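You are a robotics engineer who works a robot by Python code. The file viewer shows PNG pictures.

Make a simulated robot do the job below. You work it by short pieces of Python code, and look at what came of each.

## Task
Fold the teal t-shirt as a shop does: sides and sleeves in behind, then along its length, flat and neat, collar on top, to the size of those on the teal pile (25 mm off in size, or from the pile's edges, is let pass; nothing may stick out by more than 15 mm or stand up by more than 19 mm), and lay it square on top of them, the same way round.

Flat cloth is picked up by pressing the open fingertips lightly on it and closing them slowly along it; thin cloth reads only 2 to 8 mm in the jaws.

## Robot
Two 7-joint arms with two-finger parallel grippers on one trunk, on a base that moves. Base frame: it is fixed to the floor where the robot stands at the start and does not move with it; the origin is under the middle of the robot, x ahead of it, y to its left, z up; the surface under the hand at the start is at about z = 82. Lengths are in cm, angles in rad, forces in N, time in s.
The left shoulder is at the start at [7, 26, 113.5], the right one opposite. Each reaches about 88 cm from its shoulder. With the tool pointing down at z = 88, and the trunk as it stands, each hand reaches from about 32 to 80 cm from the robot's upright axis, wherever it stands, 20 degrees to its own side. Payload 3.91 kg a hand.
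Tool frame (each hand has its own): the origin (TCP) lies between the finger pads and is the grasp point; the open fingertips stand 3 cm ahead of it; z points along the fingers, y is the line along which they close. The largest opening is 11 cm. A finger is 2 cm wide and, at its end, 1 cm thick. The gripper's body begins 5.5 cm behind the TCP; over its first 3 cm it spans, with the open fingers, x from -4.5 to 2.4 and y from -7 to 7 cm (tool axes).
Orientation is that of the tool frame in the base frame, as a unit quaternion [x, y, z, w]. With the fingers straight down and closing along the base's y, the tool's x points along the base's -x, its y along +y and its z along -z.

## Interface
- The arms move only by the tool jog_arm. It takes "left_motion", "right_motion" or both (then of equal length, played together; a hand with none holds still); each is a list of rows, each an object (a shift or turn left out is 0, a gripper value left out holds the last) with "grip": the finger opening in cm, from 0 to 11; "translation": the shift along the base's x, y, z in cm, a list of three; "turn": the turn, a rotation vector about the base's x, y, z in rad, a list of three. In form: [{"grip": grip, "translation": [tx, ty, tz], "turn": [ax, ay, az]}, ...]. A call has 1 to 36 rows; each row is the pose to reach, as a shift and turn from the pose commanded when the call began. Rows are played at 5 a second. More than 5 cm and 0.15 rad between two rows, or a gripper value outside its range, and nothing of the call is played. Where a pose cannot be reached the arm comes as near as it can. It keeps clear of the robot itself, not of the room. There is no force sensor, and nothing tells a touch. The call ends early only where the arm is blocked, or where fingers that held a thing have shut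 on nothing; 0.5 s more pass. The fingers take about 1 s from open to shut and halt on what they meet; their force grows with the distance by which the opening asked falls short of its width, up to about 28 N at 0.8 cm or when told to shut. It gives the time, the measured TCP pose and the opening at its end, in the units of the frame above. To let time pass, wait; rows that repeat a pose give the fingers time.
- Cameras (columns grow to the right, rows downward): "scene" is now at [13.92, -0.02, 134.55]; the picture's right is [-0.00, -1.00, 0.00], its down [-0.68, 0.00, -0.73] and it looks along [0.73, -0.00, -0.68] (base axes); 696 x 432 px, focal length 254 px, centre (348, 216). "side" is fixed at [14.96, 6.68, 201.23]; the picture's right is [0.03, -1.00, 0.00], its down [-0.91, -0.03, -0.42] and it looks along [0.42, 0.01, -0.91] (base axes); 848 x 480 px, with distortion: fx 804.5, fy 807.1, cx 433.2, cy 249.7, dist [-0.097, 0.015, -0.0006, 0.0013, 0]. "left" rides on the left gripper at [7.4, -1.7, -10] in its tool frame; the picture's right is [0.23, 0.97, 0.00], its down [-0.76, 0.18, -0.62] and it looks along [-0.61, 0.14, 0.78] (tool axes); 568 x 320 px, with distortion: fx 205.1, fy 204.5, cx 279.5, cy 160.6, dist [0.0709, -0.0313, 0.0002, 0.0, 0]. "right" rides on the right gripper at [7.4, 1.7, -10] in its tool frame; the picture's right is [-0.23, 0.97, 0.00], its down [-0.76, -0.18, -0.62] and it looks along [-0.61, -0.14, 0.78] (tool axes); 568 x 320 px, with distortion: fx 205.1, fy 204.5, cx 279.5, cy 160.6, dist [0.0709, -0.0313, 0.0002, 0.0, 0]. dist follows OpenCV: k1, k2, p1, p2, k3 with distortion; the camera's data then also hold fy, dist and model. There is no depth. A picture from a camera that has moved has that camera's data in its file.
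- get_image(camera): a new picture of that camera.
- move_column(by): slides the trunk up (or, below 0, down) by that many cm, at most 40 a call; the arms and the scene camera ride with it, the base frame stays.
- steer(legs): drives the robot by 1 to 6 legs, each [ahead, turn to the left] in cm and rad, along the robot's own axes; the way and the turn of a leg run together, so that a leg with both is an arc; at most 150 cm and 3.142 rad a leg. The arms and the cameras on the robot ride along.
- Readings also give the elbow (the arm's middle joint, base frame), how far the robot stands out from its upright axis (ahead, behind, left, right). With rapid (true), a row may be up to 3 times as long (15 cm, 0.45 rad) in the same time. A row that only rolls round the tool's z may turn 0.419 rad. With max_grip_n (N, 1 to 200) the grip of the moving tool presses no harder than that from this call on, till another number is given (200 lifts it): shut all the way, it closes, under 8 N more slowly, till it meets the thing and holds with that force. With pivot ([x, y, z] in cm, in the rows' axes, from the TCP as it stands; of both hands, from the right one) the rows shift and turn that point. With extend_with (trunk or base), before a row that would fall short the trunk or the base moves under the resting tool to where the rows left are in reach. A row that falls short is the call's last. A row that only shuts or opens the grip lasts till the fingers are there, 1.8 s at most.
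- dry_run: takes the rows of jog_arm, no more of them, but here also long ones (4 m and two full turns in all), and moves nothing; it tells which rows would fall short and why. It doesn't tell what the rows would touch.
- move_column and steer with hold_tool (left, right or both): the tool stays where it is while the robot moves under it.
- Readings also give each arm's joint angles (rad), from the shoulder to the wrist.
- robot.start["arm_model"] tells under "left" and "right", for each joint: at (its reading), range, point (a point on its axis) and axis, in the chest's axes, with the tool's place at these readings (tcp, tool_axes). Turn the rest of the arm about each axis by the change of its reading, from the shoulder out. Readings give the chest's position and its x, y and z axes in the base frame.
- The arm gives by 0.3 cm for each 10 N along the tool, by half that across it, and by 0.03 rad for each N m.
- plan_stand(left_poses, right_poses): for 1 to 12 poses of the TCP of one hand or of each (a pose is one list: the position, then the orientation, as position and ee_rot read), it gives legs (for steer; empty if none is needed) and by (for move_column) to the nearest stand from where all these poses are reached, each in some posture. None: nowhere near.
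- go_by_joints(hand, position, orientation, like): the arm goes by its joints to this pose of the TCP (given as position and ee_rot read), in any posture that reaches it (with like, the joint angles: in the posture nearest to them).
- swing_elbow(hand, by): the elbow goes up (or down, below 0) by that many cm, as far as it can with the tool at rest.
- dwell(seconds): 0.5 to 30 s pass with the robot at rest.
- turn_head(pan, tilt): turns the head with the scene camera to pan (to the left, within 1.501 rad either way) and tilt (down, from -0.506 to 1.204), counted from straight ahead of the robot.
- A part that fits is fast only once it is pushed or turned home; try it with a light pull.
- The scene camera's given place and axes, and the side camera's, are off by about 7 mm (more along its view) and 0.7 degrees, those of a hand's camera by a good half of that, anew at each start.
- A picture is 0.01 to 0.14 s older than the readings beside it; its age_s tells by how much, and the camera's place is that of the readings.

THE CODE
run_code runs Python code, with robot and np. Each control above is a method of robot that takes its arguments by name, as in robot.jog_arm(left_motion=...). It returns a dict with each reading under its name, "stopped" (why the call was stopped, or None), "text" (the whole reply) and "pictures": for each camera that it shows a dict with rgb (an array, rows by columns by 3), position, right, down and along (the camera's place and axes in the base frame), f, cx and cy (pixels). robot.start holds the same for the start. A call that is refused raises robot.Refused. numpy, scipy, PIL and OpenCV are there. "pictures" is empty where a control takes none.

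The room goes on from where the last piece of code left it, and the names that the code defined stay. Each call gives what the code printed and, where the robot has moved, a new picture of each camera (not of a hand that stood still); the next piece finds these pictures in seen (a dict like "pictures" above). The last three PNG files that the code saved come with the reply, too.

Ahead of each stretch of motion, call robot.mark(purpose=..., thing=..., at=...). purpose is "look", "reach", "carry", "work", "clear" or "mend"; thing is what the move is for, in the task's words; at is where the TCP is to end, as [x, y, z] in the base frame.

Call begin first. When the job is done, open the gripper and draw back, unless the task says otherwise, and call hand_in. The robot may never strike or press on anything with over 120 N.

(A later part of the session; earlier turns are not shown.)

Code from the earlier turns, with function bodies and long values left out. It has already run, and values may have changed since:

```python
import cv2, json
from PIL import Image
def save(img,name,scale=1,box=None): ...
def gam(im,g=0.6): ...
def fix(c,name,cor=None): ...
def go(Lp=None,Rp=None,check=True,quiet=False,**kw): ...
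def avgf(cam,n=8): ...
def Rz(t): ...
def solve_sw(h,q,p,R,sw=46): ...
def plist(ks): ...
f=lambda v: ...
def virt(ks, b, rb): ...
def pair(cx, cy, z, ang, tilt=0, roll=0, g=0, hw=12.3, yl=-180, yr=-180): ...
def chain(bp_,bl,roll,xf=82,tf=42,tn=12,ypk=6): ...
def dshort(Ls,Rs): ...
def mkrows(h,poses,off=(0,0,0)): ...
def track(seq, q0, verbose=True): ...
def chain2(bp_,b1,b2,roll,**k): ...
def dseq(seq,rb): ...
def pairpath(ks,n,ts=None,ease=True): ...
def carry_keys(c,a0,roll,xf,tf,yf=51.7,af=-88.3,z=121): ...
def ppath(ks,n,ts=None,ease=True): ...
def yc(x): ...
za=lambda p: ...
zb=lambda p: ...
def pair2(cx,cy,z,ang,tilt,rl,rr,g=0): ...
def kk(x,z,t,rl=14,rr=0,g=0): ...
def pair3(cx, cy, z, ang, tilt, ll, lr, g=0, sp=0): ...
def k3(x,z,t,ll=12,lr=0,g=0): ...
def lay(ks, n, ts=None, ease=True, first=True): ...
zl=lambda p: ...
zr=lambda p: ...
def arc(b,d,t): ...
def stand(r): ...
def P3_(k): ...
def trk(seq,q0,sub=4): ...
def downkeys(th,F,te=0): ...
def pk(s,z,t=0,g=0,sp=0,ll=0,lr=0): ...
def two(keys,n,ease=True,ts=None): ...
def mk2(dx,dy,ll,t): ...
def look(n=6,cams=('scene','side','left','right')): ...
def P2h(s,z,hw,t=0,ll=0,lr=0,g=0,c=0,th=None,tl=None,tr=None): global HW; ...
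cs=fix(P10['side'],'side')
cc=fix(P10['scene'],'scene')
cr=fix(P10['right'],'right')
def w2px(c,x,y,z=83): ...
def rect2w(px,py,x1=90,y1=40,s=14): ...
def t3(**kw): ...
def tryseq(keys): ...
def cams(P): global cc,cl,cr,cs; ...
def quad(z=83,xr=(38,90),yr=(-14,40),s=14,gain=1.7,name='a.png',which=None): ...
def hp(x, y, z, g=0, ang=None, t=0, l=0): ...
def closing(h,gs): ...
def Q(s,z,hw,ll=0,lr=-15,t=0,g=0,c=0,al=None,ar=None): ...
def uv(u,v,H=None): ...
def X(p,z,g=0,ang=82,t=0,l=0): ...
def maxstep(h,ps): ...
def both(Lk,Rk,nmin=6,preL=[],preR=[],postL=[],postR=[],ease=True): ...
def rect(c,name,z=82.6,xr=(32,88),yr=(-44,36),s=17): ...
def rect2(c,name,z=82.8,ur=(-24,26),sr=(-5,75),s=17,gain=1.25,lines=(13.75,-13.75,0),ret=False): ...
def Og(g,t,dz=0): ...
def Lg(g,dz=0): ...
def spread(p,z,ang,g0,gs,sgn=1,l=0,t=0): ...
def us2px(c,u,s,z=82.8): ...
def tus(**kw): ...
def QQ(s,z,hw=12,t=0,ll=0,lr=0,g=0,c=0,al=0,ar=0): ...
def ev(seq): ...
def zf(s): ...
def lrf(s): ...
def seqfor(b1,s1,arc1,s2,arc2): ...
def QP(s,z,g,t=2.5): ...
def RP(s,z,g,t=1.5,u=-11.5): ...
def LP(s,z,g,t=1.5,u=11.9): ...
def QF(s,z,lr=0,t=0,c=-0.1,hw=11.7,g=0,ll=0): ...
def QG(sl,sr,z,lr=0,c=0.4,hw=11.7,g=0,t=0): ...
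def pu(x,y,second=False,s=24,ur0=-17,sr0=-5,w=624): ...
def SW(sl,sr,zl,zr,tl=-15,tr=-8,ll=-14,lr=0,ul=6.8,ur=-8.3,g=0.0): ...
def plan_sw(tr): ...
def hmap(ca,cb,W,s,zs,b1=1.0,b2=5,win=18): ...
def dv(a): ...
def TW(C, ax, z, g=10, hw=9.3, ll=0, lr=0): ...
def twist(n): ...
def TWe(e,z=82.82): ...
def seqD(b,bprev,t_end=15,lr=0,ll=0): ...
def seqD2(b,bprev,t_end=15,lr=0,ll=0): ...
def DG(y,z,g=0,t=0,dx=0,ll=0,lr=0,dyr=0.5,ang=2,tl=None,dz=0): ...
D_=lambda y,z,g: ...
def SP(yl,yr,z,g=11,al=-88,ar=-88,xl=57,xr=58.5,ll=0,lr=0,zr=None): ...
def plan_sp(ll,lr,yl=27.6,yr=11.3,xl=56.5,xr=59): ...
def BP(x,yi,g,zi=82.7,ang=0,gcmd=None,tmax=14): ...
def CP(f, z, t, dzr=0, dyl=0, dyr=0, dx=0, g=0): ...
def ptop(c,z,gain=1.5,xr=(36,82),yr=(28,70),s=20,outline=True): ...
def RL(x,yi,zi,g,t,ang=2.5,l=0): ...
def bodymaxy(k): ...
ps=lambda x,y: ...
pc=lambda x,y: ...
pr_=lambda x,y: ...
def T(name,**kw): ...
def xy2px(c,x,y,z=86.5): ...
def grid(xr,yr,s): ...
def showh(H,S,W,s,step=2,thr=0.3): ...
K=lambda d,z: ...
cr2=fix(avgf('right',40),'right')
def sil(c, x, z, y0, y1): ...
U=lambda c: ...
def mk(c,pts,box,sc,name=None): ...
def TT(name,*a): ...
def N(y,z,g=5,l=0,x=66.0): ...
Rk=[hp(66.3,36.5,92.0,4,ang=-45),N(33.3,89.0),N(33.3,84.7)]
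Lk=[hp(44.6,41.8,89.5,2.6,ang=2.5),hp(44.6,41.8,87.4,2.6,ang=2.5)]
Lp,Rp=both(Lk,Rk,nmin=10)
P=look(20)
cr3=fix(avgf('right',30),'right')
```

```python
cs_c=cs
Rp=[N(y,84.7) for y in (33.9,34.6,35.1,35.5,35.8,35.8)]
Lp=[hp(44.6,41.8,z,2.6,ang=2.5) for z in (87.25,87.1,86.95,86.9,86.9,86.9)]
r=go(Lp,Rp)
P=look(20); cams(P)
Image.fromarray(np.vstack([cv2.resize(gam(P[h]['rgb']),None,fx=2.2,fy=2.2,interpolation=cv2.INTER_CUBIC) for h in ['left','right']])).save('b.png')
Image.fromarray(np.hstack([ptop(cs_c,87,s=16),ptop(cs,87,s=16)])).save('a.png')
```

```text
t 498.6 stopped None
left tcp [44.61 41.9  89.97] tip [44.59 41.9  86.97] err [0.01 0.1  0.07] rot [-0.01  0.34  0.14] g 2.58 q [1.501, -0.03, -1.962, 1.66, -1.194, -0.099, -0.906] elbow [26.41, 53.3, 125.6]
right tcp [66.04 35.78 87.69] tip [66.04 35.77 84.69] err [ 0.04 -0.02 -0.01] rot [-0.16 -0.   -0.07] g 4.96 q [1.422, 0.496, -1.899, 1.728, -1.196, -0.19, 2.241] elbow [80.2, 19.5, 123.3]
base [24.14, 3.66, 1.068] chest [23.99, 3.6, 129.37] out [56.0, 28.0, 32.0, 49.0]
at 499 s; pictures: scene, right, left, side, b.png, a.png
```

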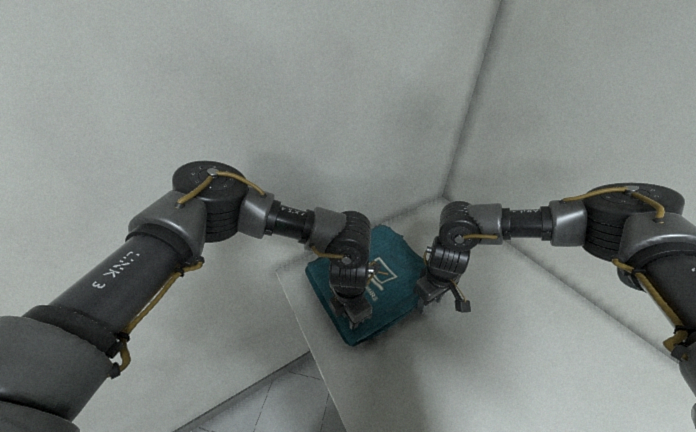

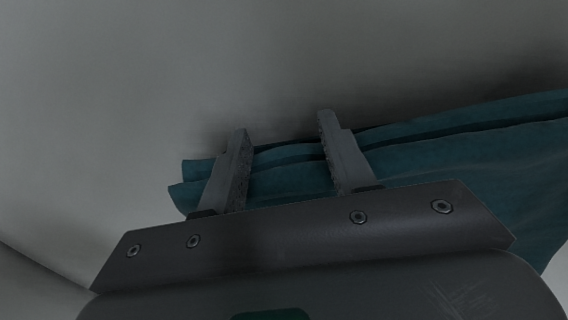

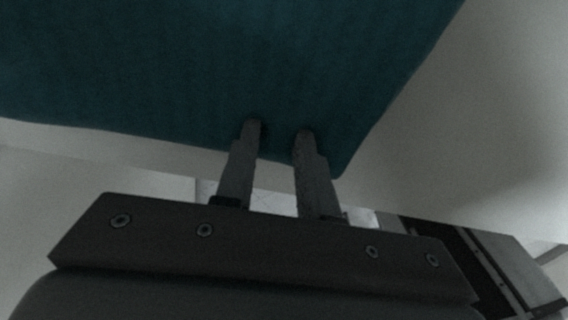

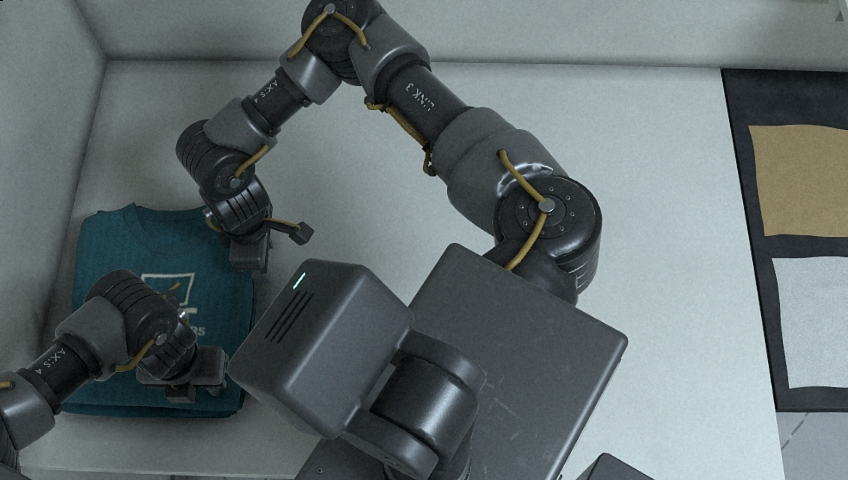

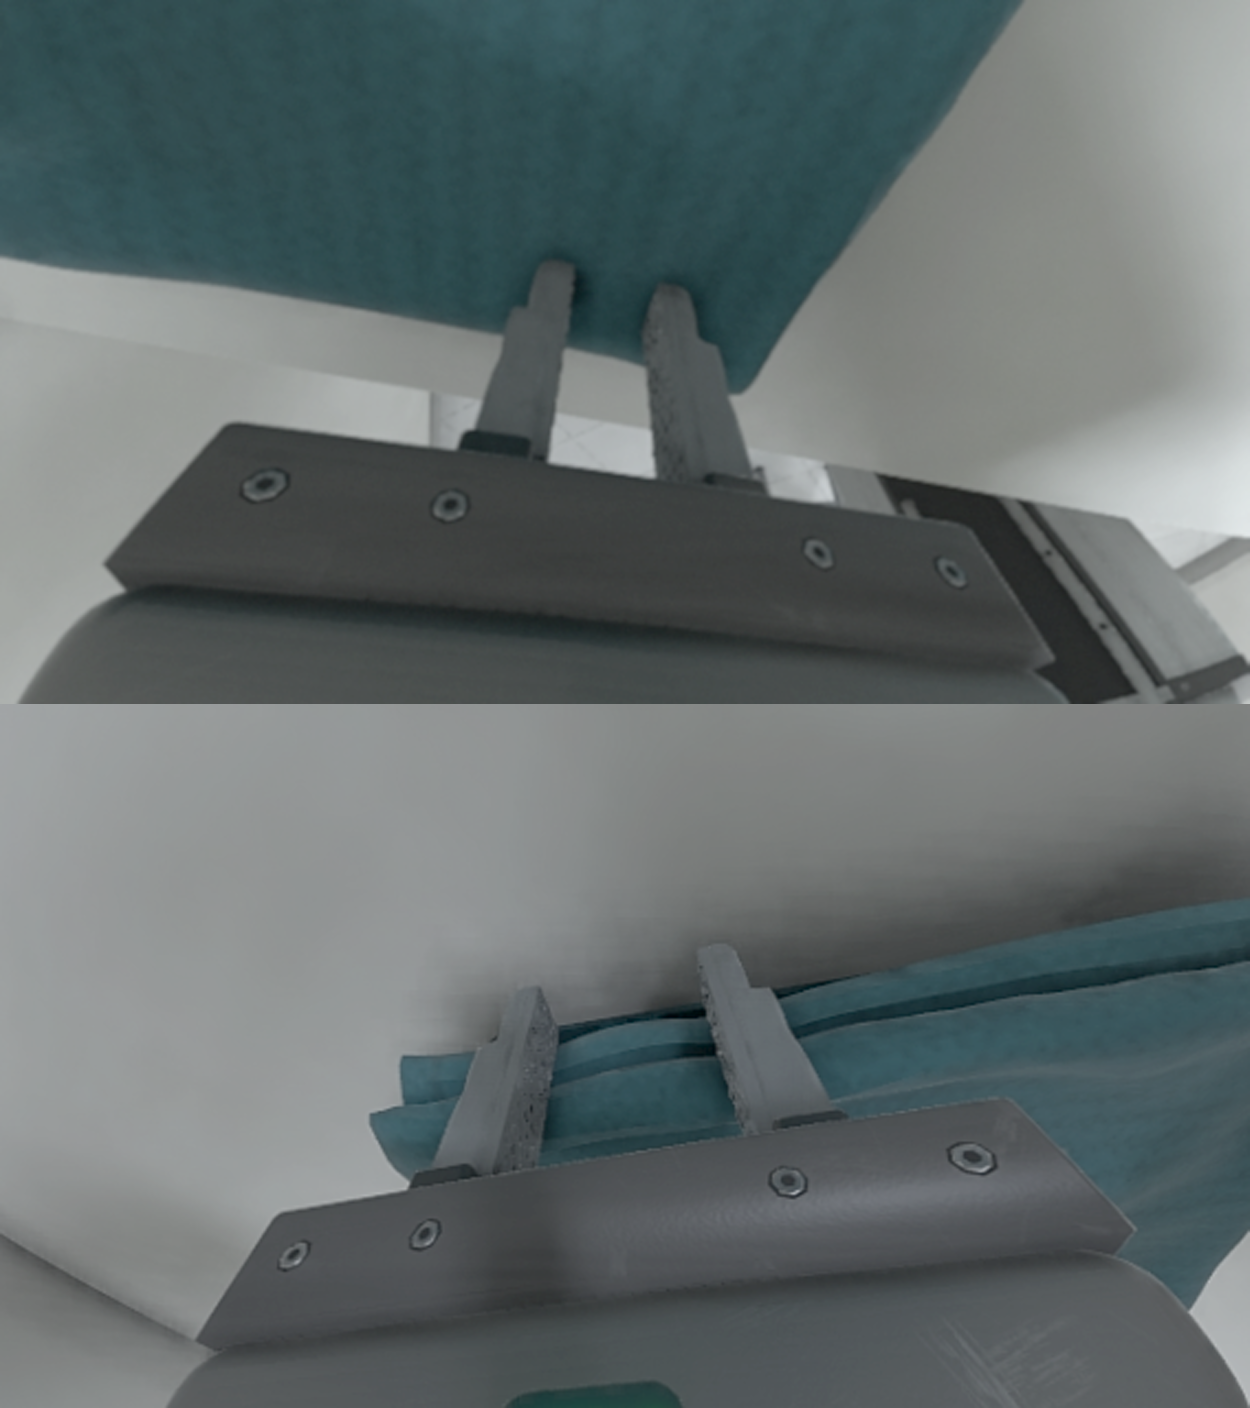

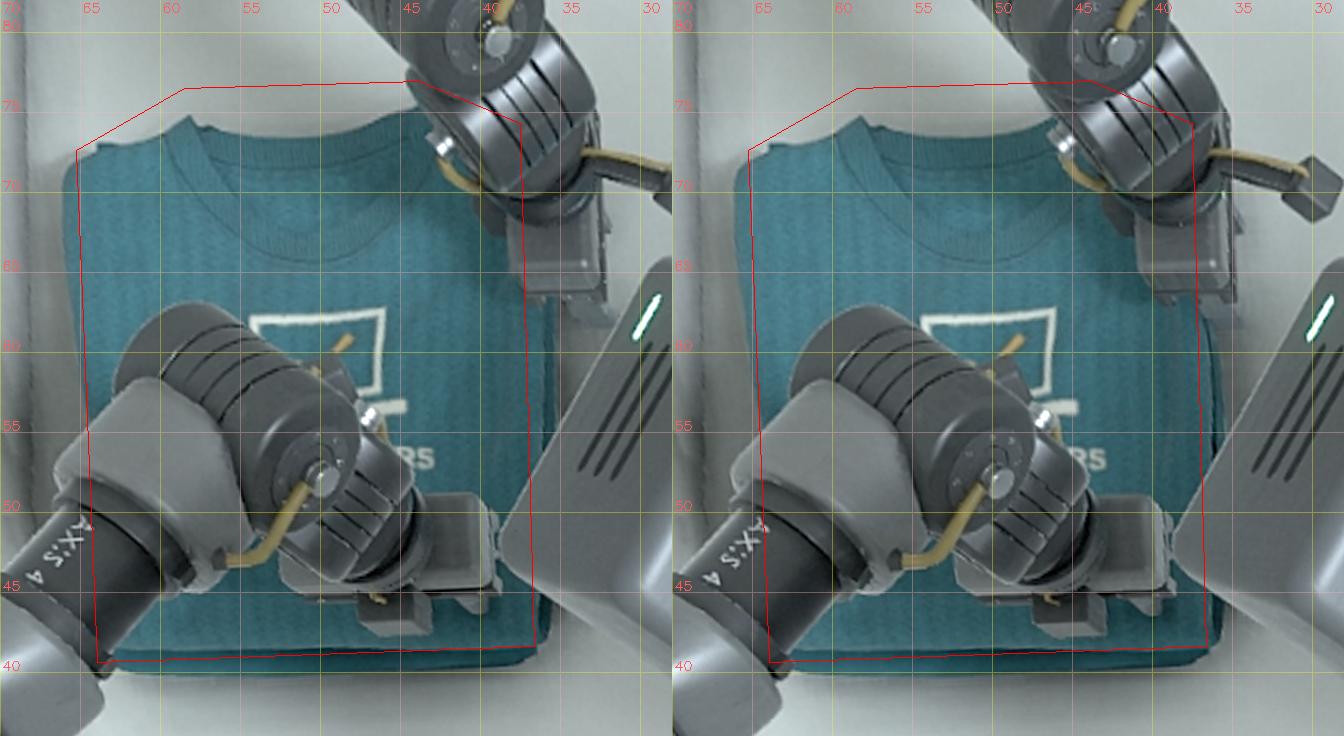

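```python
Rp=[N(y,84.7) for y in (35.5,34.9,34.2,33.6,33.3,33.3)]
Lp=[hp(44.6+dx,41.8+dy,z,2.6,ang=2.5) for dx,dy,z in ((0,0,87.5),(0,0,89),(0.3,1,90.6),(0.9,3,91.6),(1.3,4.6,92),(1.4,5.2,92.1))]
r=go(Lp,Rp)
P=look(25); cams(P)
for x in (66,64,60,58,56,54,52):
    print(x,[round(float(sil(cr,x,z,37.5,33)),2) for z in (85,86)],[round(float(sil(cs,x,z,38,33)),2) for z in (85,86)])
Image.fromarray(np.vstack([cv2.resize(gam(P[h]['rgb']),None,fx=2.2,fy=2.2,interpolation=cv2.INTER_CUBIC) for h in ['left','right']])).save('b.png')
Image.fromarray(np.hstack([ptop(U(cr3),85.6,s=20,xr=(40,80),yr=(28,48)),ptop(cr,85.6,s=20,xr=(40,80),yr=(28,48)),ptop(cs,85.6,s=20,xr=(40,80),yr=(28,48))])).save('a.png')
```

```text
t 500.2 stopped None
left tcp [45.96 47.12 95.09] tip [45.94 47.12 92.09] err [-0.04  0.12 -0.01] rot [-0.01  0.34  0.14] g 2.58 q [1.606, 0.014, -1.916, 1.573, -1.229, 0.037, -1.03] elbow [25.1, 54.3, 129.6]
right tcp [66.06 33.36 87.68] tip [66.06 33.36 84.68] err [ 0.06  0.06 -0.02] rot [ 0.    0.   -0.07] g 4.96 q [1.414, 0.545, -1.901, 1.82, -1.203, -0.229, 2.276] elbow [81.2, 17.9, 123.1]
base [24.14, 3.66, 1.068] chest [24.01, 3.63, 129.36] out [57.0, 28.0, 32.0, 50.0]
66 [35.98, 35.18] [33.32, 33.94]
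64 [36.04, 35.22] [35.3, 37.62]
60 [36.02, 35.24] [33.44, 35.84]
58 [36.06, 35.26] [34.56, 34.12]
56 [36.06, 35.28] [35.82, 35.66]
54 [36.08, 35.28] [36.84, 36.4]
52 [33.36, 33.24] [37.86, 37.48]
at 500 s; pictures: scene, right, left, side, b.png, a.png
```

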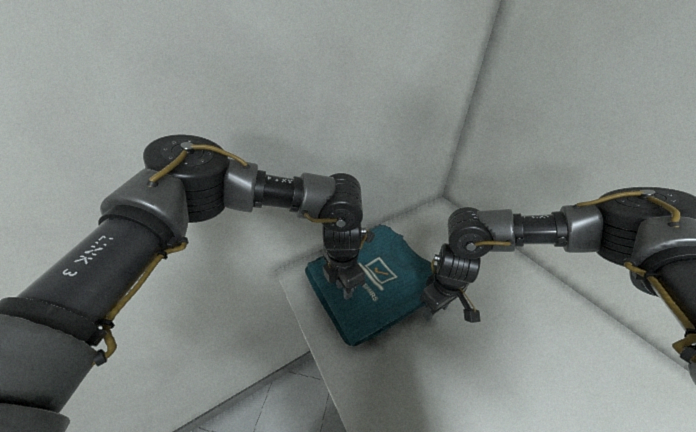

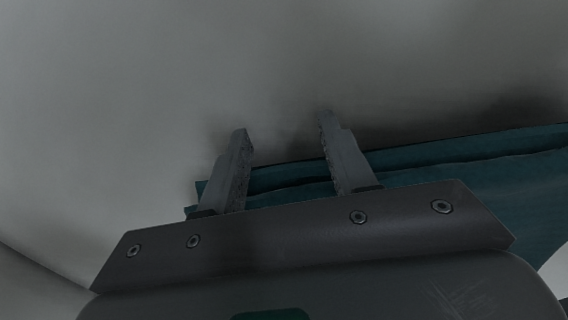

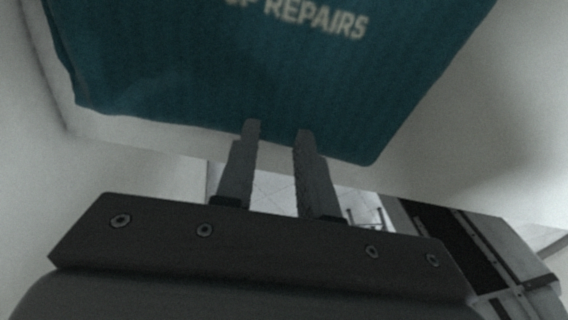

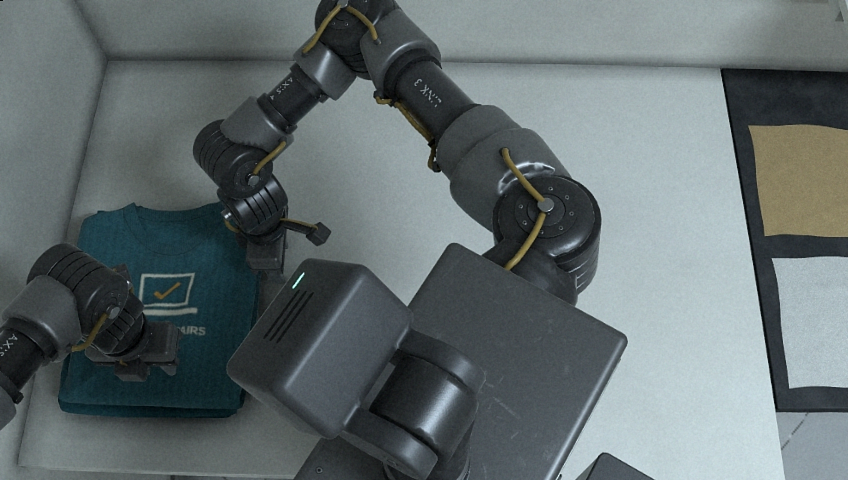

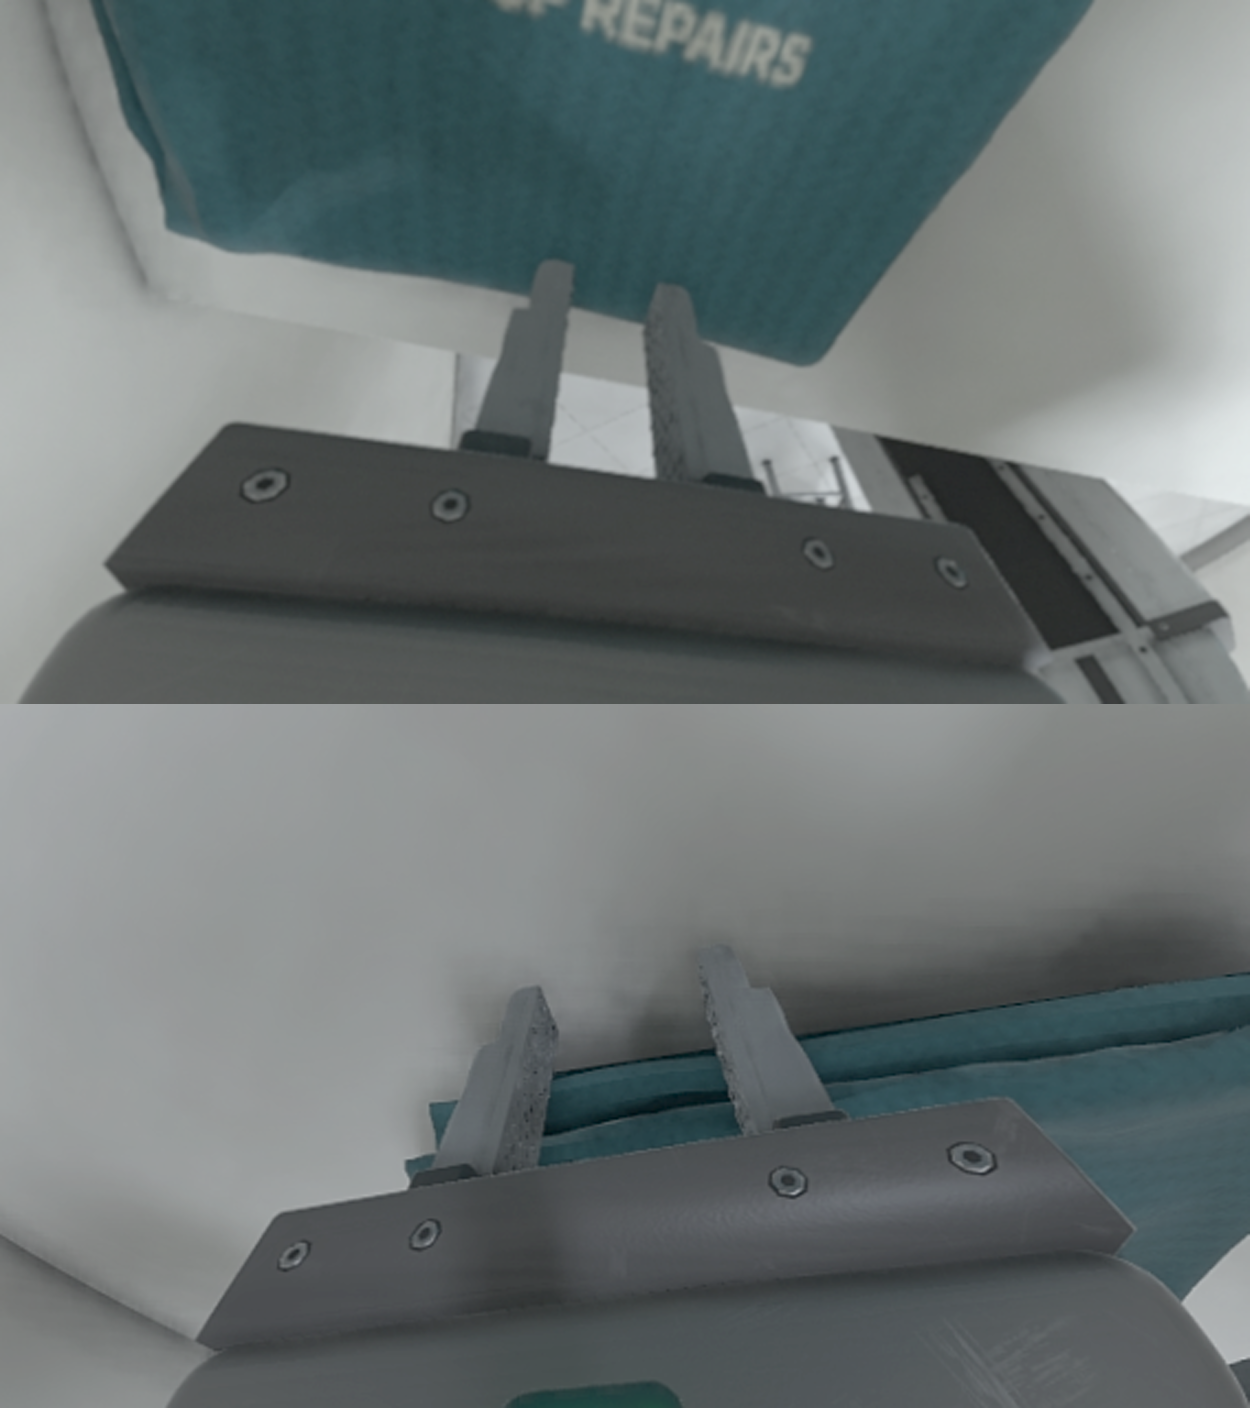

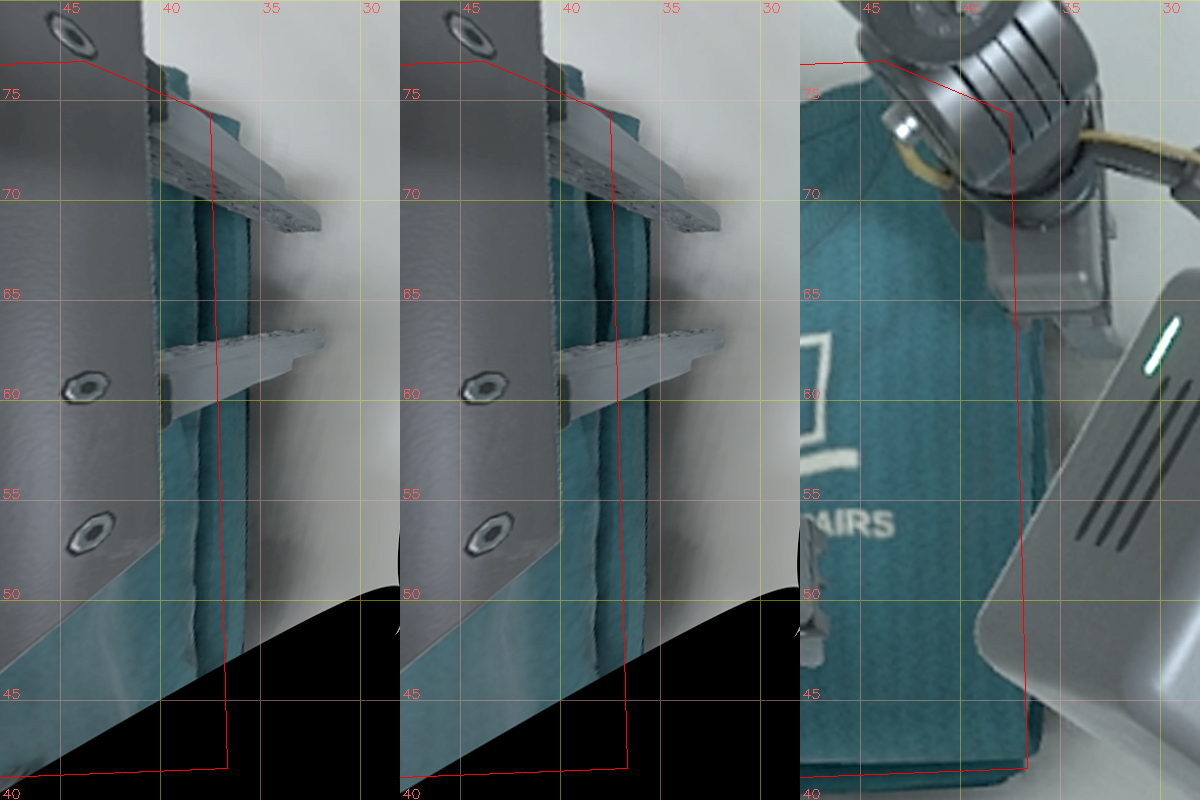

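```python
robot.mark(purpose='reach',thing='teal t-shirt, left shoulder',at=[68.3,62.6,93.8])
def M(y,z,g=2.6,l=18,x=68.3): return hp(x,y,z,g,ang=-87.5,l=l)
Rk=[N(33.6,89.5),M(38,92.5,4,l=3,x=66.5),M(55,93,2.6,l=14,x=68),M(63.5,91.0)]
_,Rp=both(None,Rk,nmin=10)
print(len(Rp),max(bodymaxy(k) for k in Rp))
r=go(None,Rp)
P=look(25); cams(P)
save(gam(P['right']['rgb']),'b.png',2.2)
Image.fromarray(np.hstack([ptop(cs,87.5,s=16),ptop(cr,88,s=16)])).save('a.png')
```

```text
10 65.45687218840033
t 502.8 stopped None
left tcp [45.97 47.14 95.08] tip [45.95 47.14 92.08] err [-0.03  0.14 -0.02] rot [-0.01  0.34  0.14] g 2.58 q [1.609, 0.007, -1.941, 1.571, -1.206, 0.042, -1.026] elbow [25.3, 54.2, 130.1]
right tcp [68.36 62.61 93.89] tip [68.31 63.54 91.04] err [0.02 0.04 0.04] rot [-0.01  0.15  0.15] g 2.55 q [1.484, -0.005, -1.991, 0.604, -0.927, 0.241, 1.778] elbow [65.7, 31.4, 125.2]
base [24.14, 3.66, 1.068] chest [23.99, 3.63, 129.74] out [77.0, 28.0, 33.0, 33.0]
at 503 s; pictures: scene, right, side, b.png, a.png
```

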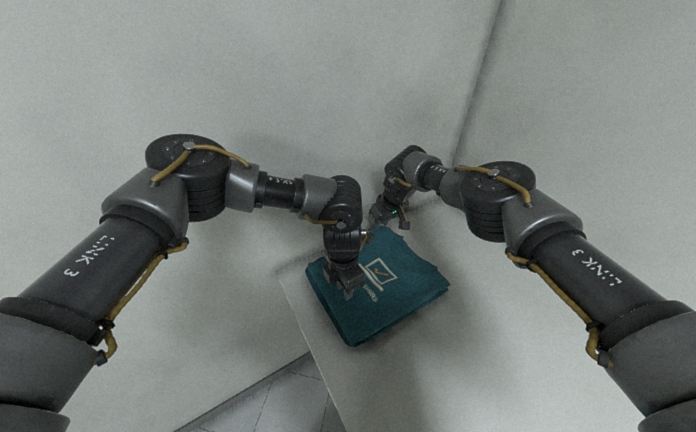

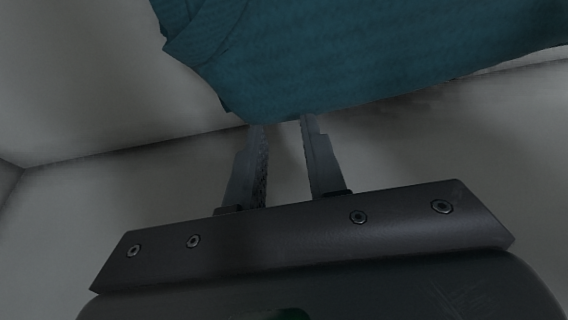

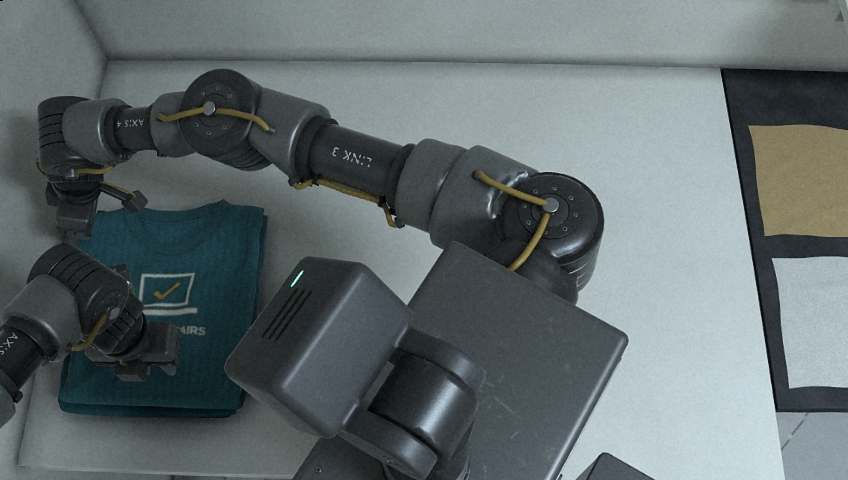

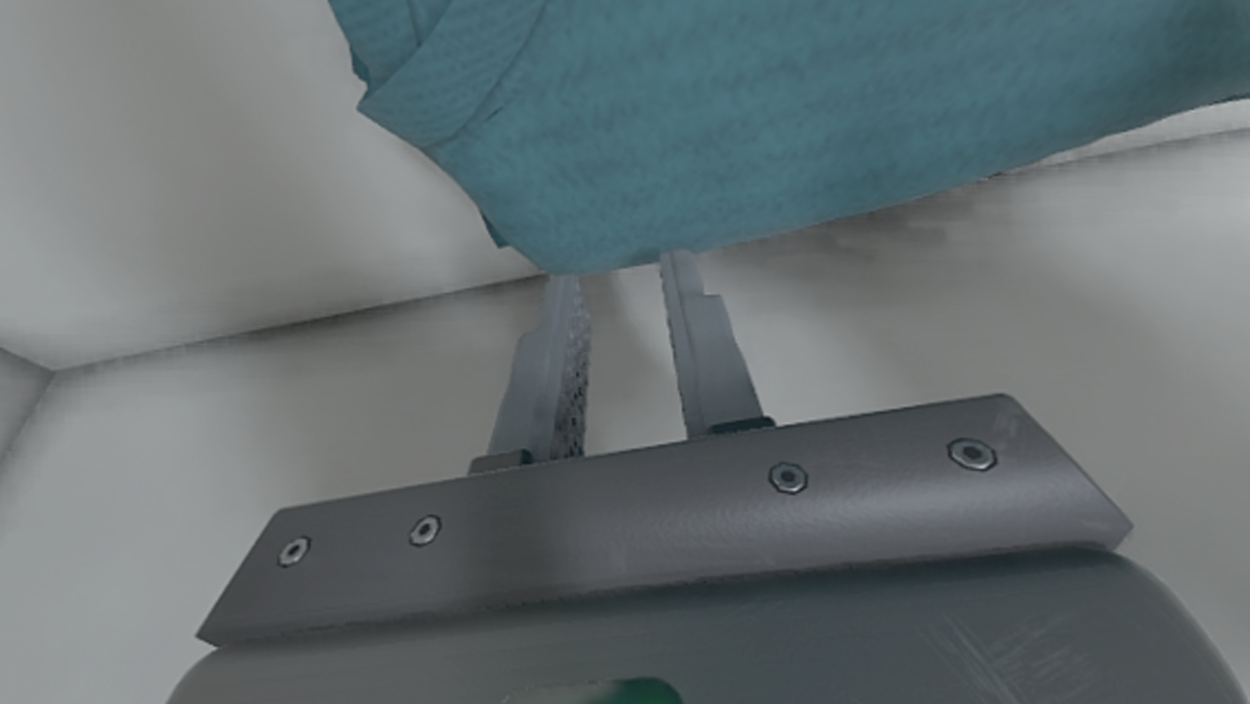

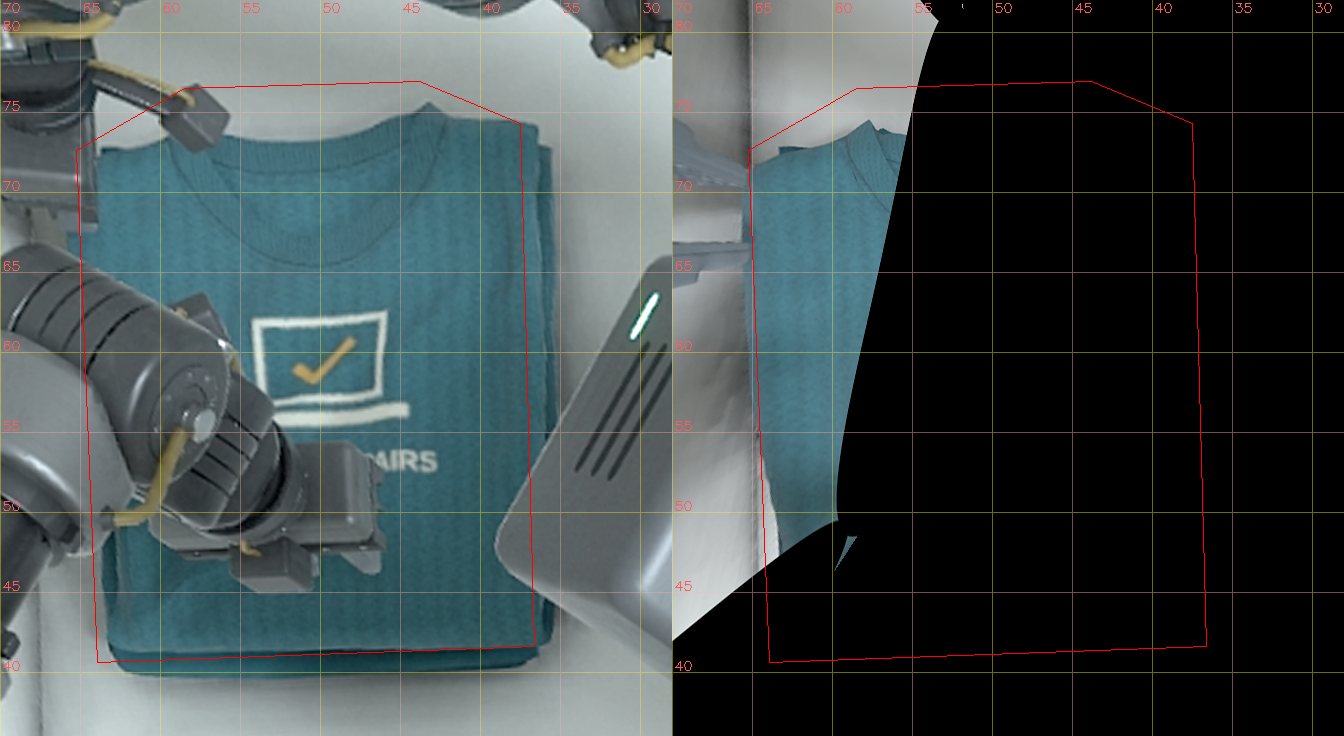

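```python
cr4=fix(avgf('right',30),'right'); cs_d=cs
robot.mark(purpose='work',thing='teal t-shirt: flatten the left shoulder and draw it in',at=[68.3,61.6,90.2])
Rp=[M(63.7,90.0),M(63.8,88.9),M(63.8,88.1),M(63.7,87.6),M(63.5,87.35),M(63.1,87.3),M(62.7,87.3),M(62.45,87.3)]
r=go(None,Rp)
P=look(25); cams(P)
save(gam(P['right']['rgb']),'b.png',2.2)
Image.fromarray(np.hstack([ptop(cs_d,87.5,s=16),ptop(cs,87.5,s=16)])).save('a.png')
Image.fromarray(np.hstack([ptop(U(cr4),88,s=24,xr=(48,80),yr=(50,70)),ptop(cr,88,s=24,xr=(48,80),yr=(50,70))])).save('c.png')
```

```text
t 504.7 stopped None
left tcp [45.98 47.13 95.07] tip [45.96 47.13 92.07] err [-0.02  0.13 -0.03] rot [-0.01  0.34  0.14] g 2.58 q [1.609, 0.007, -1.941, 1.571, -1.204, 0.042, -1.026] elbow [25.3, 54.2, 130.1]
right tcp [68.37 61.54 90.16] tip [68.32 62.47 87.31] err [0.03 0.02 0.01] rot [ 0.07  0.1  -0.02] g 2.55 q [1.419, 0.016, -1.972, 0.621, -0.885, 0.182, 1.765] elbow [66.3, 30.8, 122.8]
base [24.14, 3.66, 1.068] chest [24.02, 3.62, 129.74] out [76.0, 28.0, 32.0, 33.0]
at 505 s; pictures: scene, right, side, b.png, a.png, c.png
```

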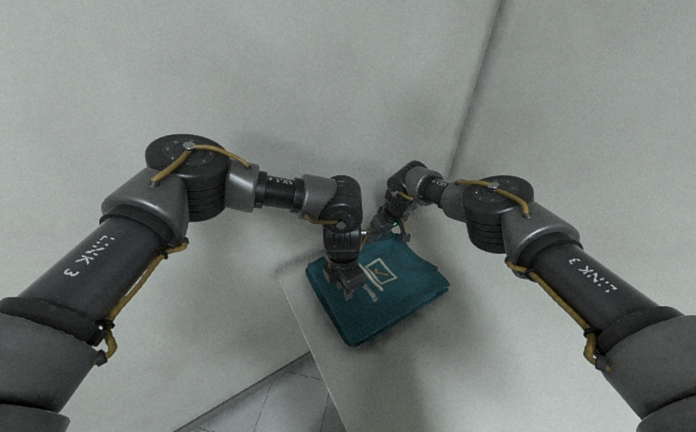

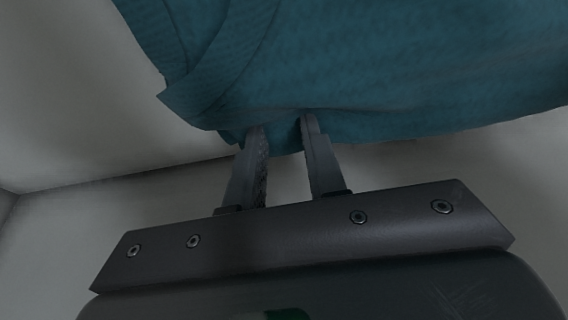

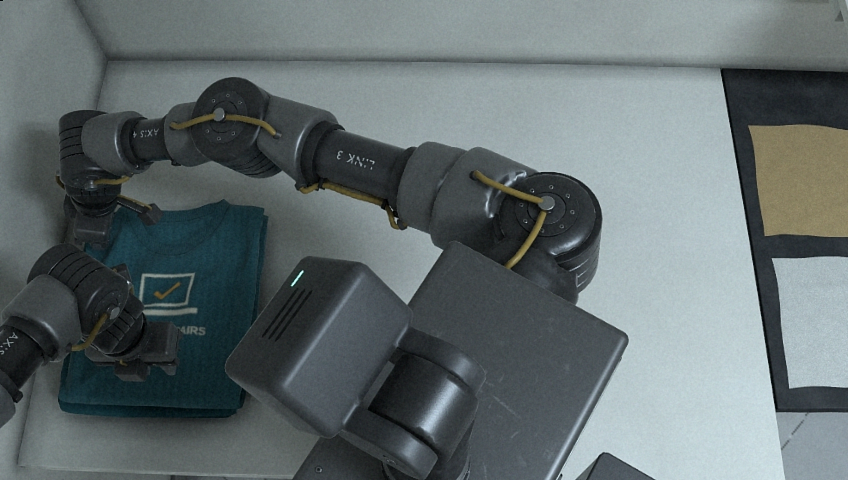

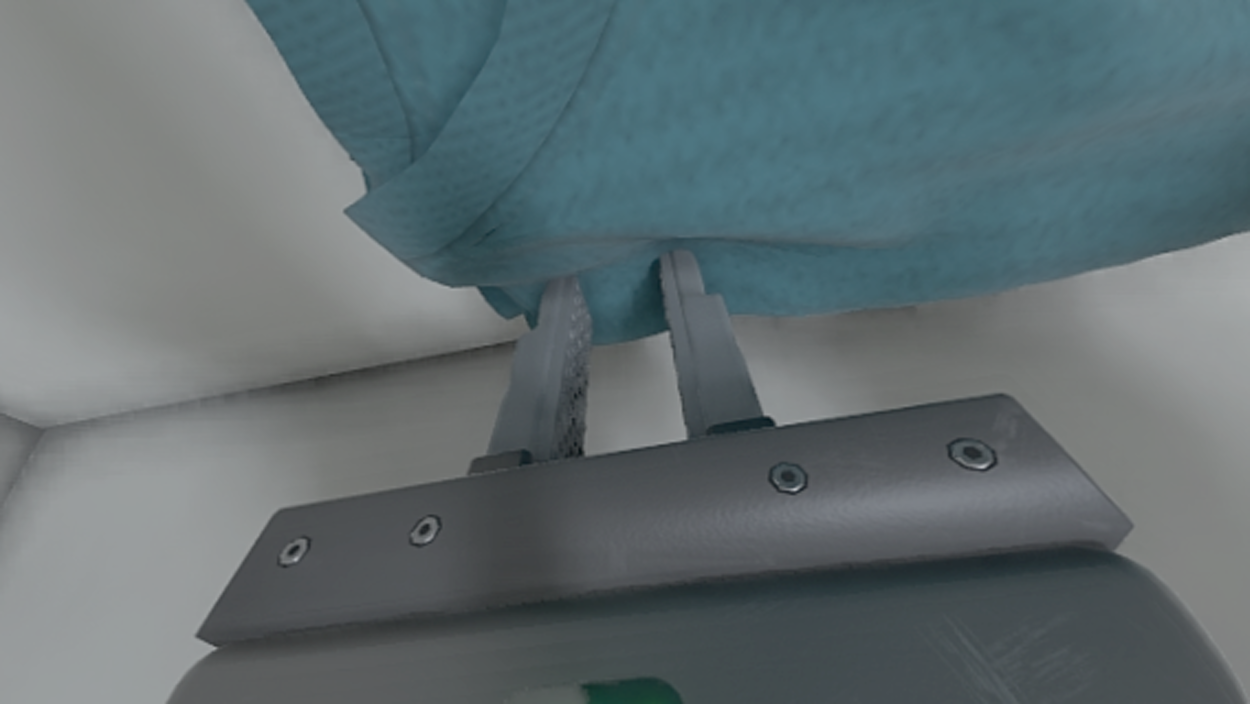

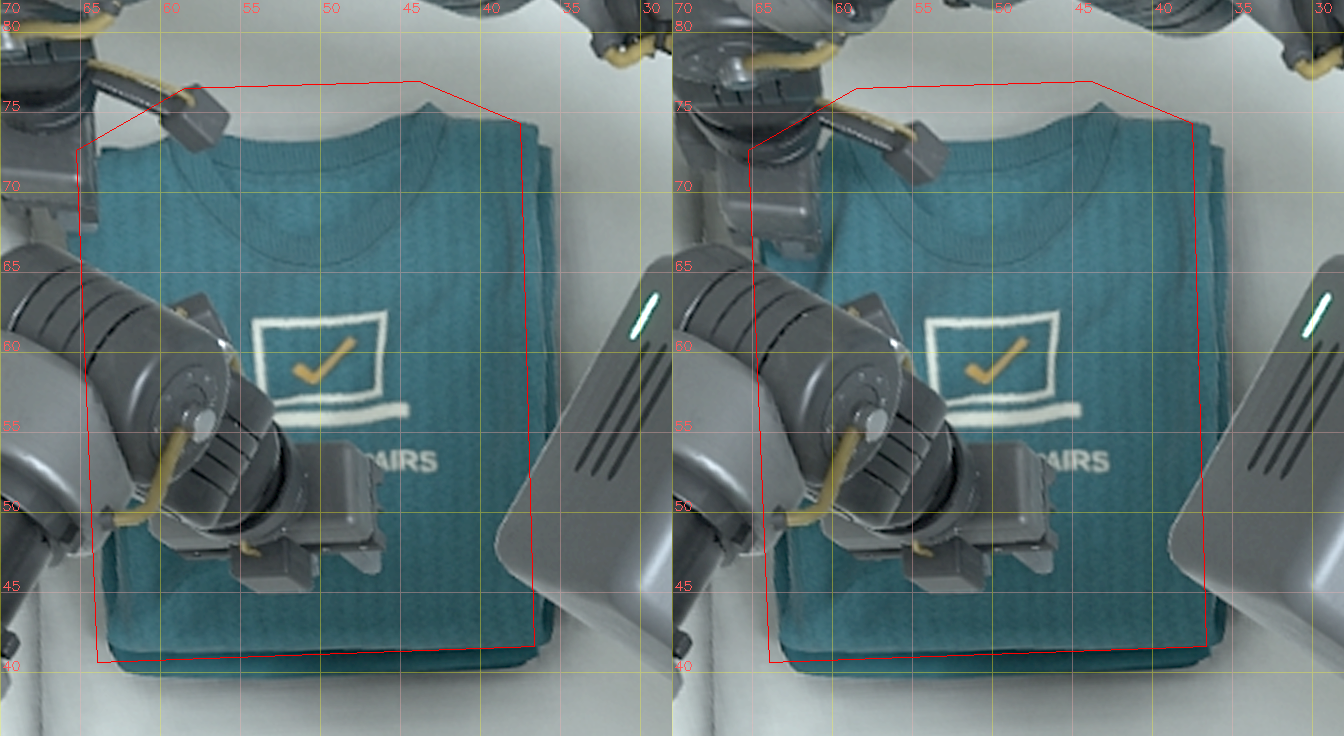

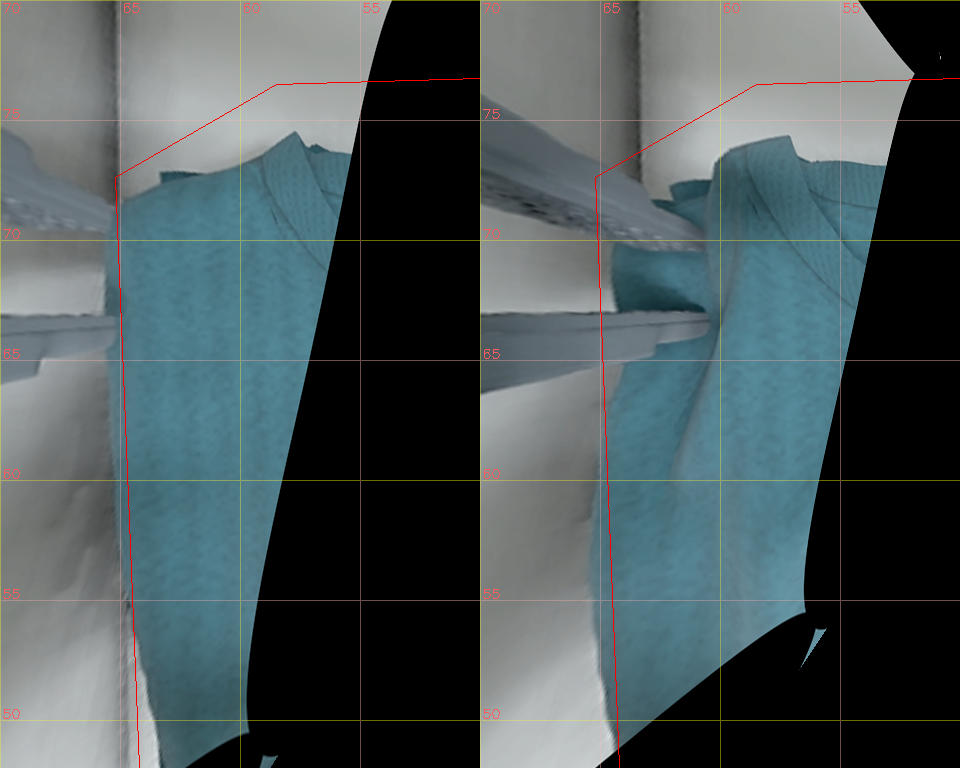

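```python
Rp=[M(62.45,87.7),M(62.5,88.6),M(62.5,89.9),M(62.3,91.2),M(62.0,92.2),M(61.8,92.6)]
r=go(None,Rp)
P=look(25); cams(P)
cr5=fix(avgf('right',30),'right')
save(gam(P['right']['rgb']),'b.png',2.2)
Image.fromarray(np.hstack([ptop(cs_d,87.5,s=16),ptop(cs,87.5,s=16)])).save('a.png')
Image.fromarray(np.hstack([ptop(U(cr4),88,s=24,xr=(48,80),yr=(50,70)),ptop(cr,88,s=24,xr=(48,80),yr=(50,70))])).save('c.png')
```

```text
t 506.4 stopped None
left tcp [45.96 47.14 95.07] tip [45.94 47.14 92.07] err [-0.04  0.14 -0.03] rot [-0.01  0.34  0.14] g 2.58 q [1.609, 0.007, -1.941, 1.571, -1.206, 0.042, -1.026] elbow [25.3, 54.2, 130.1]
right tcp [68.38 60.89 95.45] tip [68.33 61.82 92.6 ] err [ 0.04  0.02 -0.  ] rot [0.07 0.08 0.14] g 2.55 q [1.513, 0.103, -1.89, 0.819, -0.979, 0.108, 1.815] elbow [69.3, 29.7, 126.6]
base [24.14, 3.66, 1.068] chest [23.99, 3.64, 129.74] out [75.0, 28.0, 33.0, 35.0]
at 506 s; pictures: scene, right, side, b.png, a.png, c.png
```

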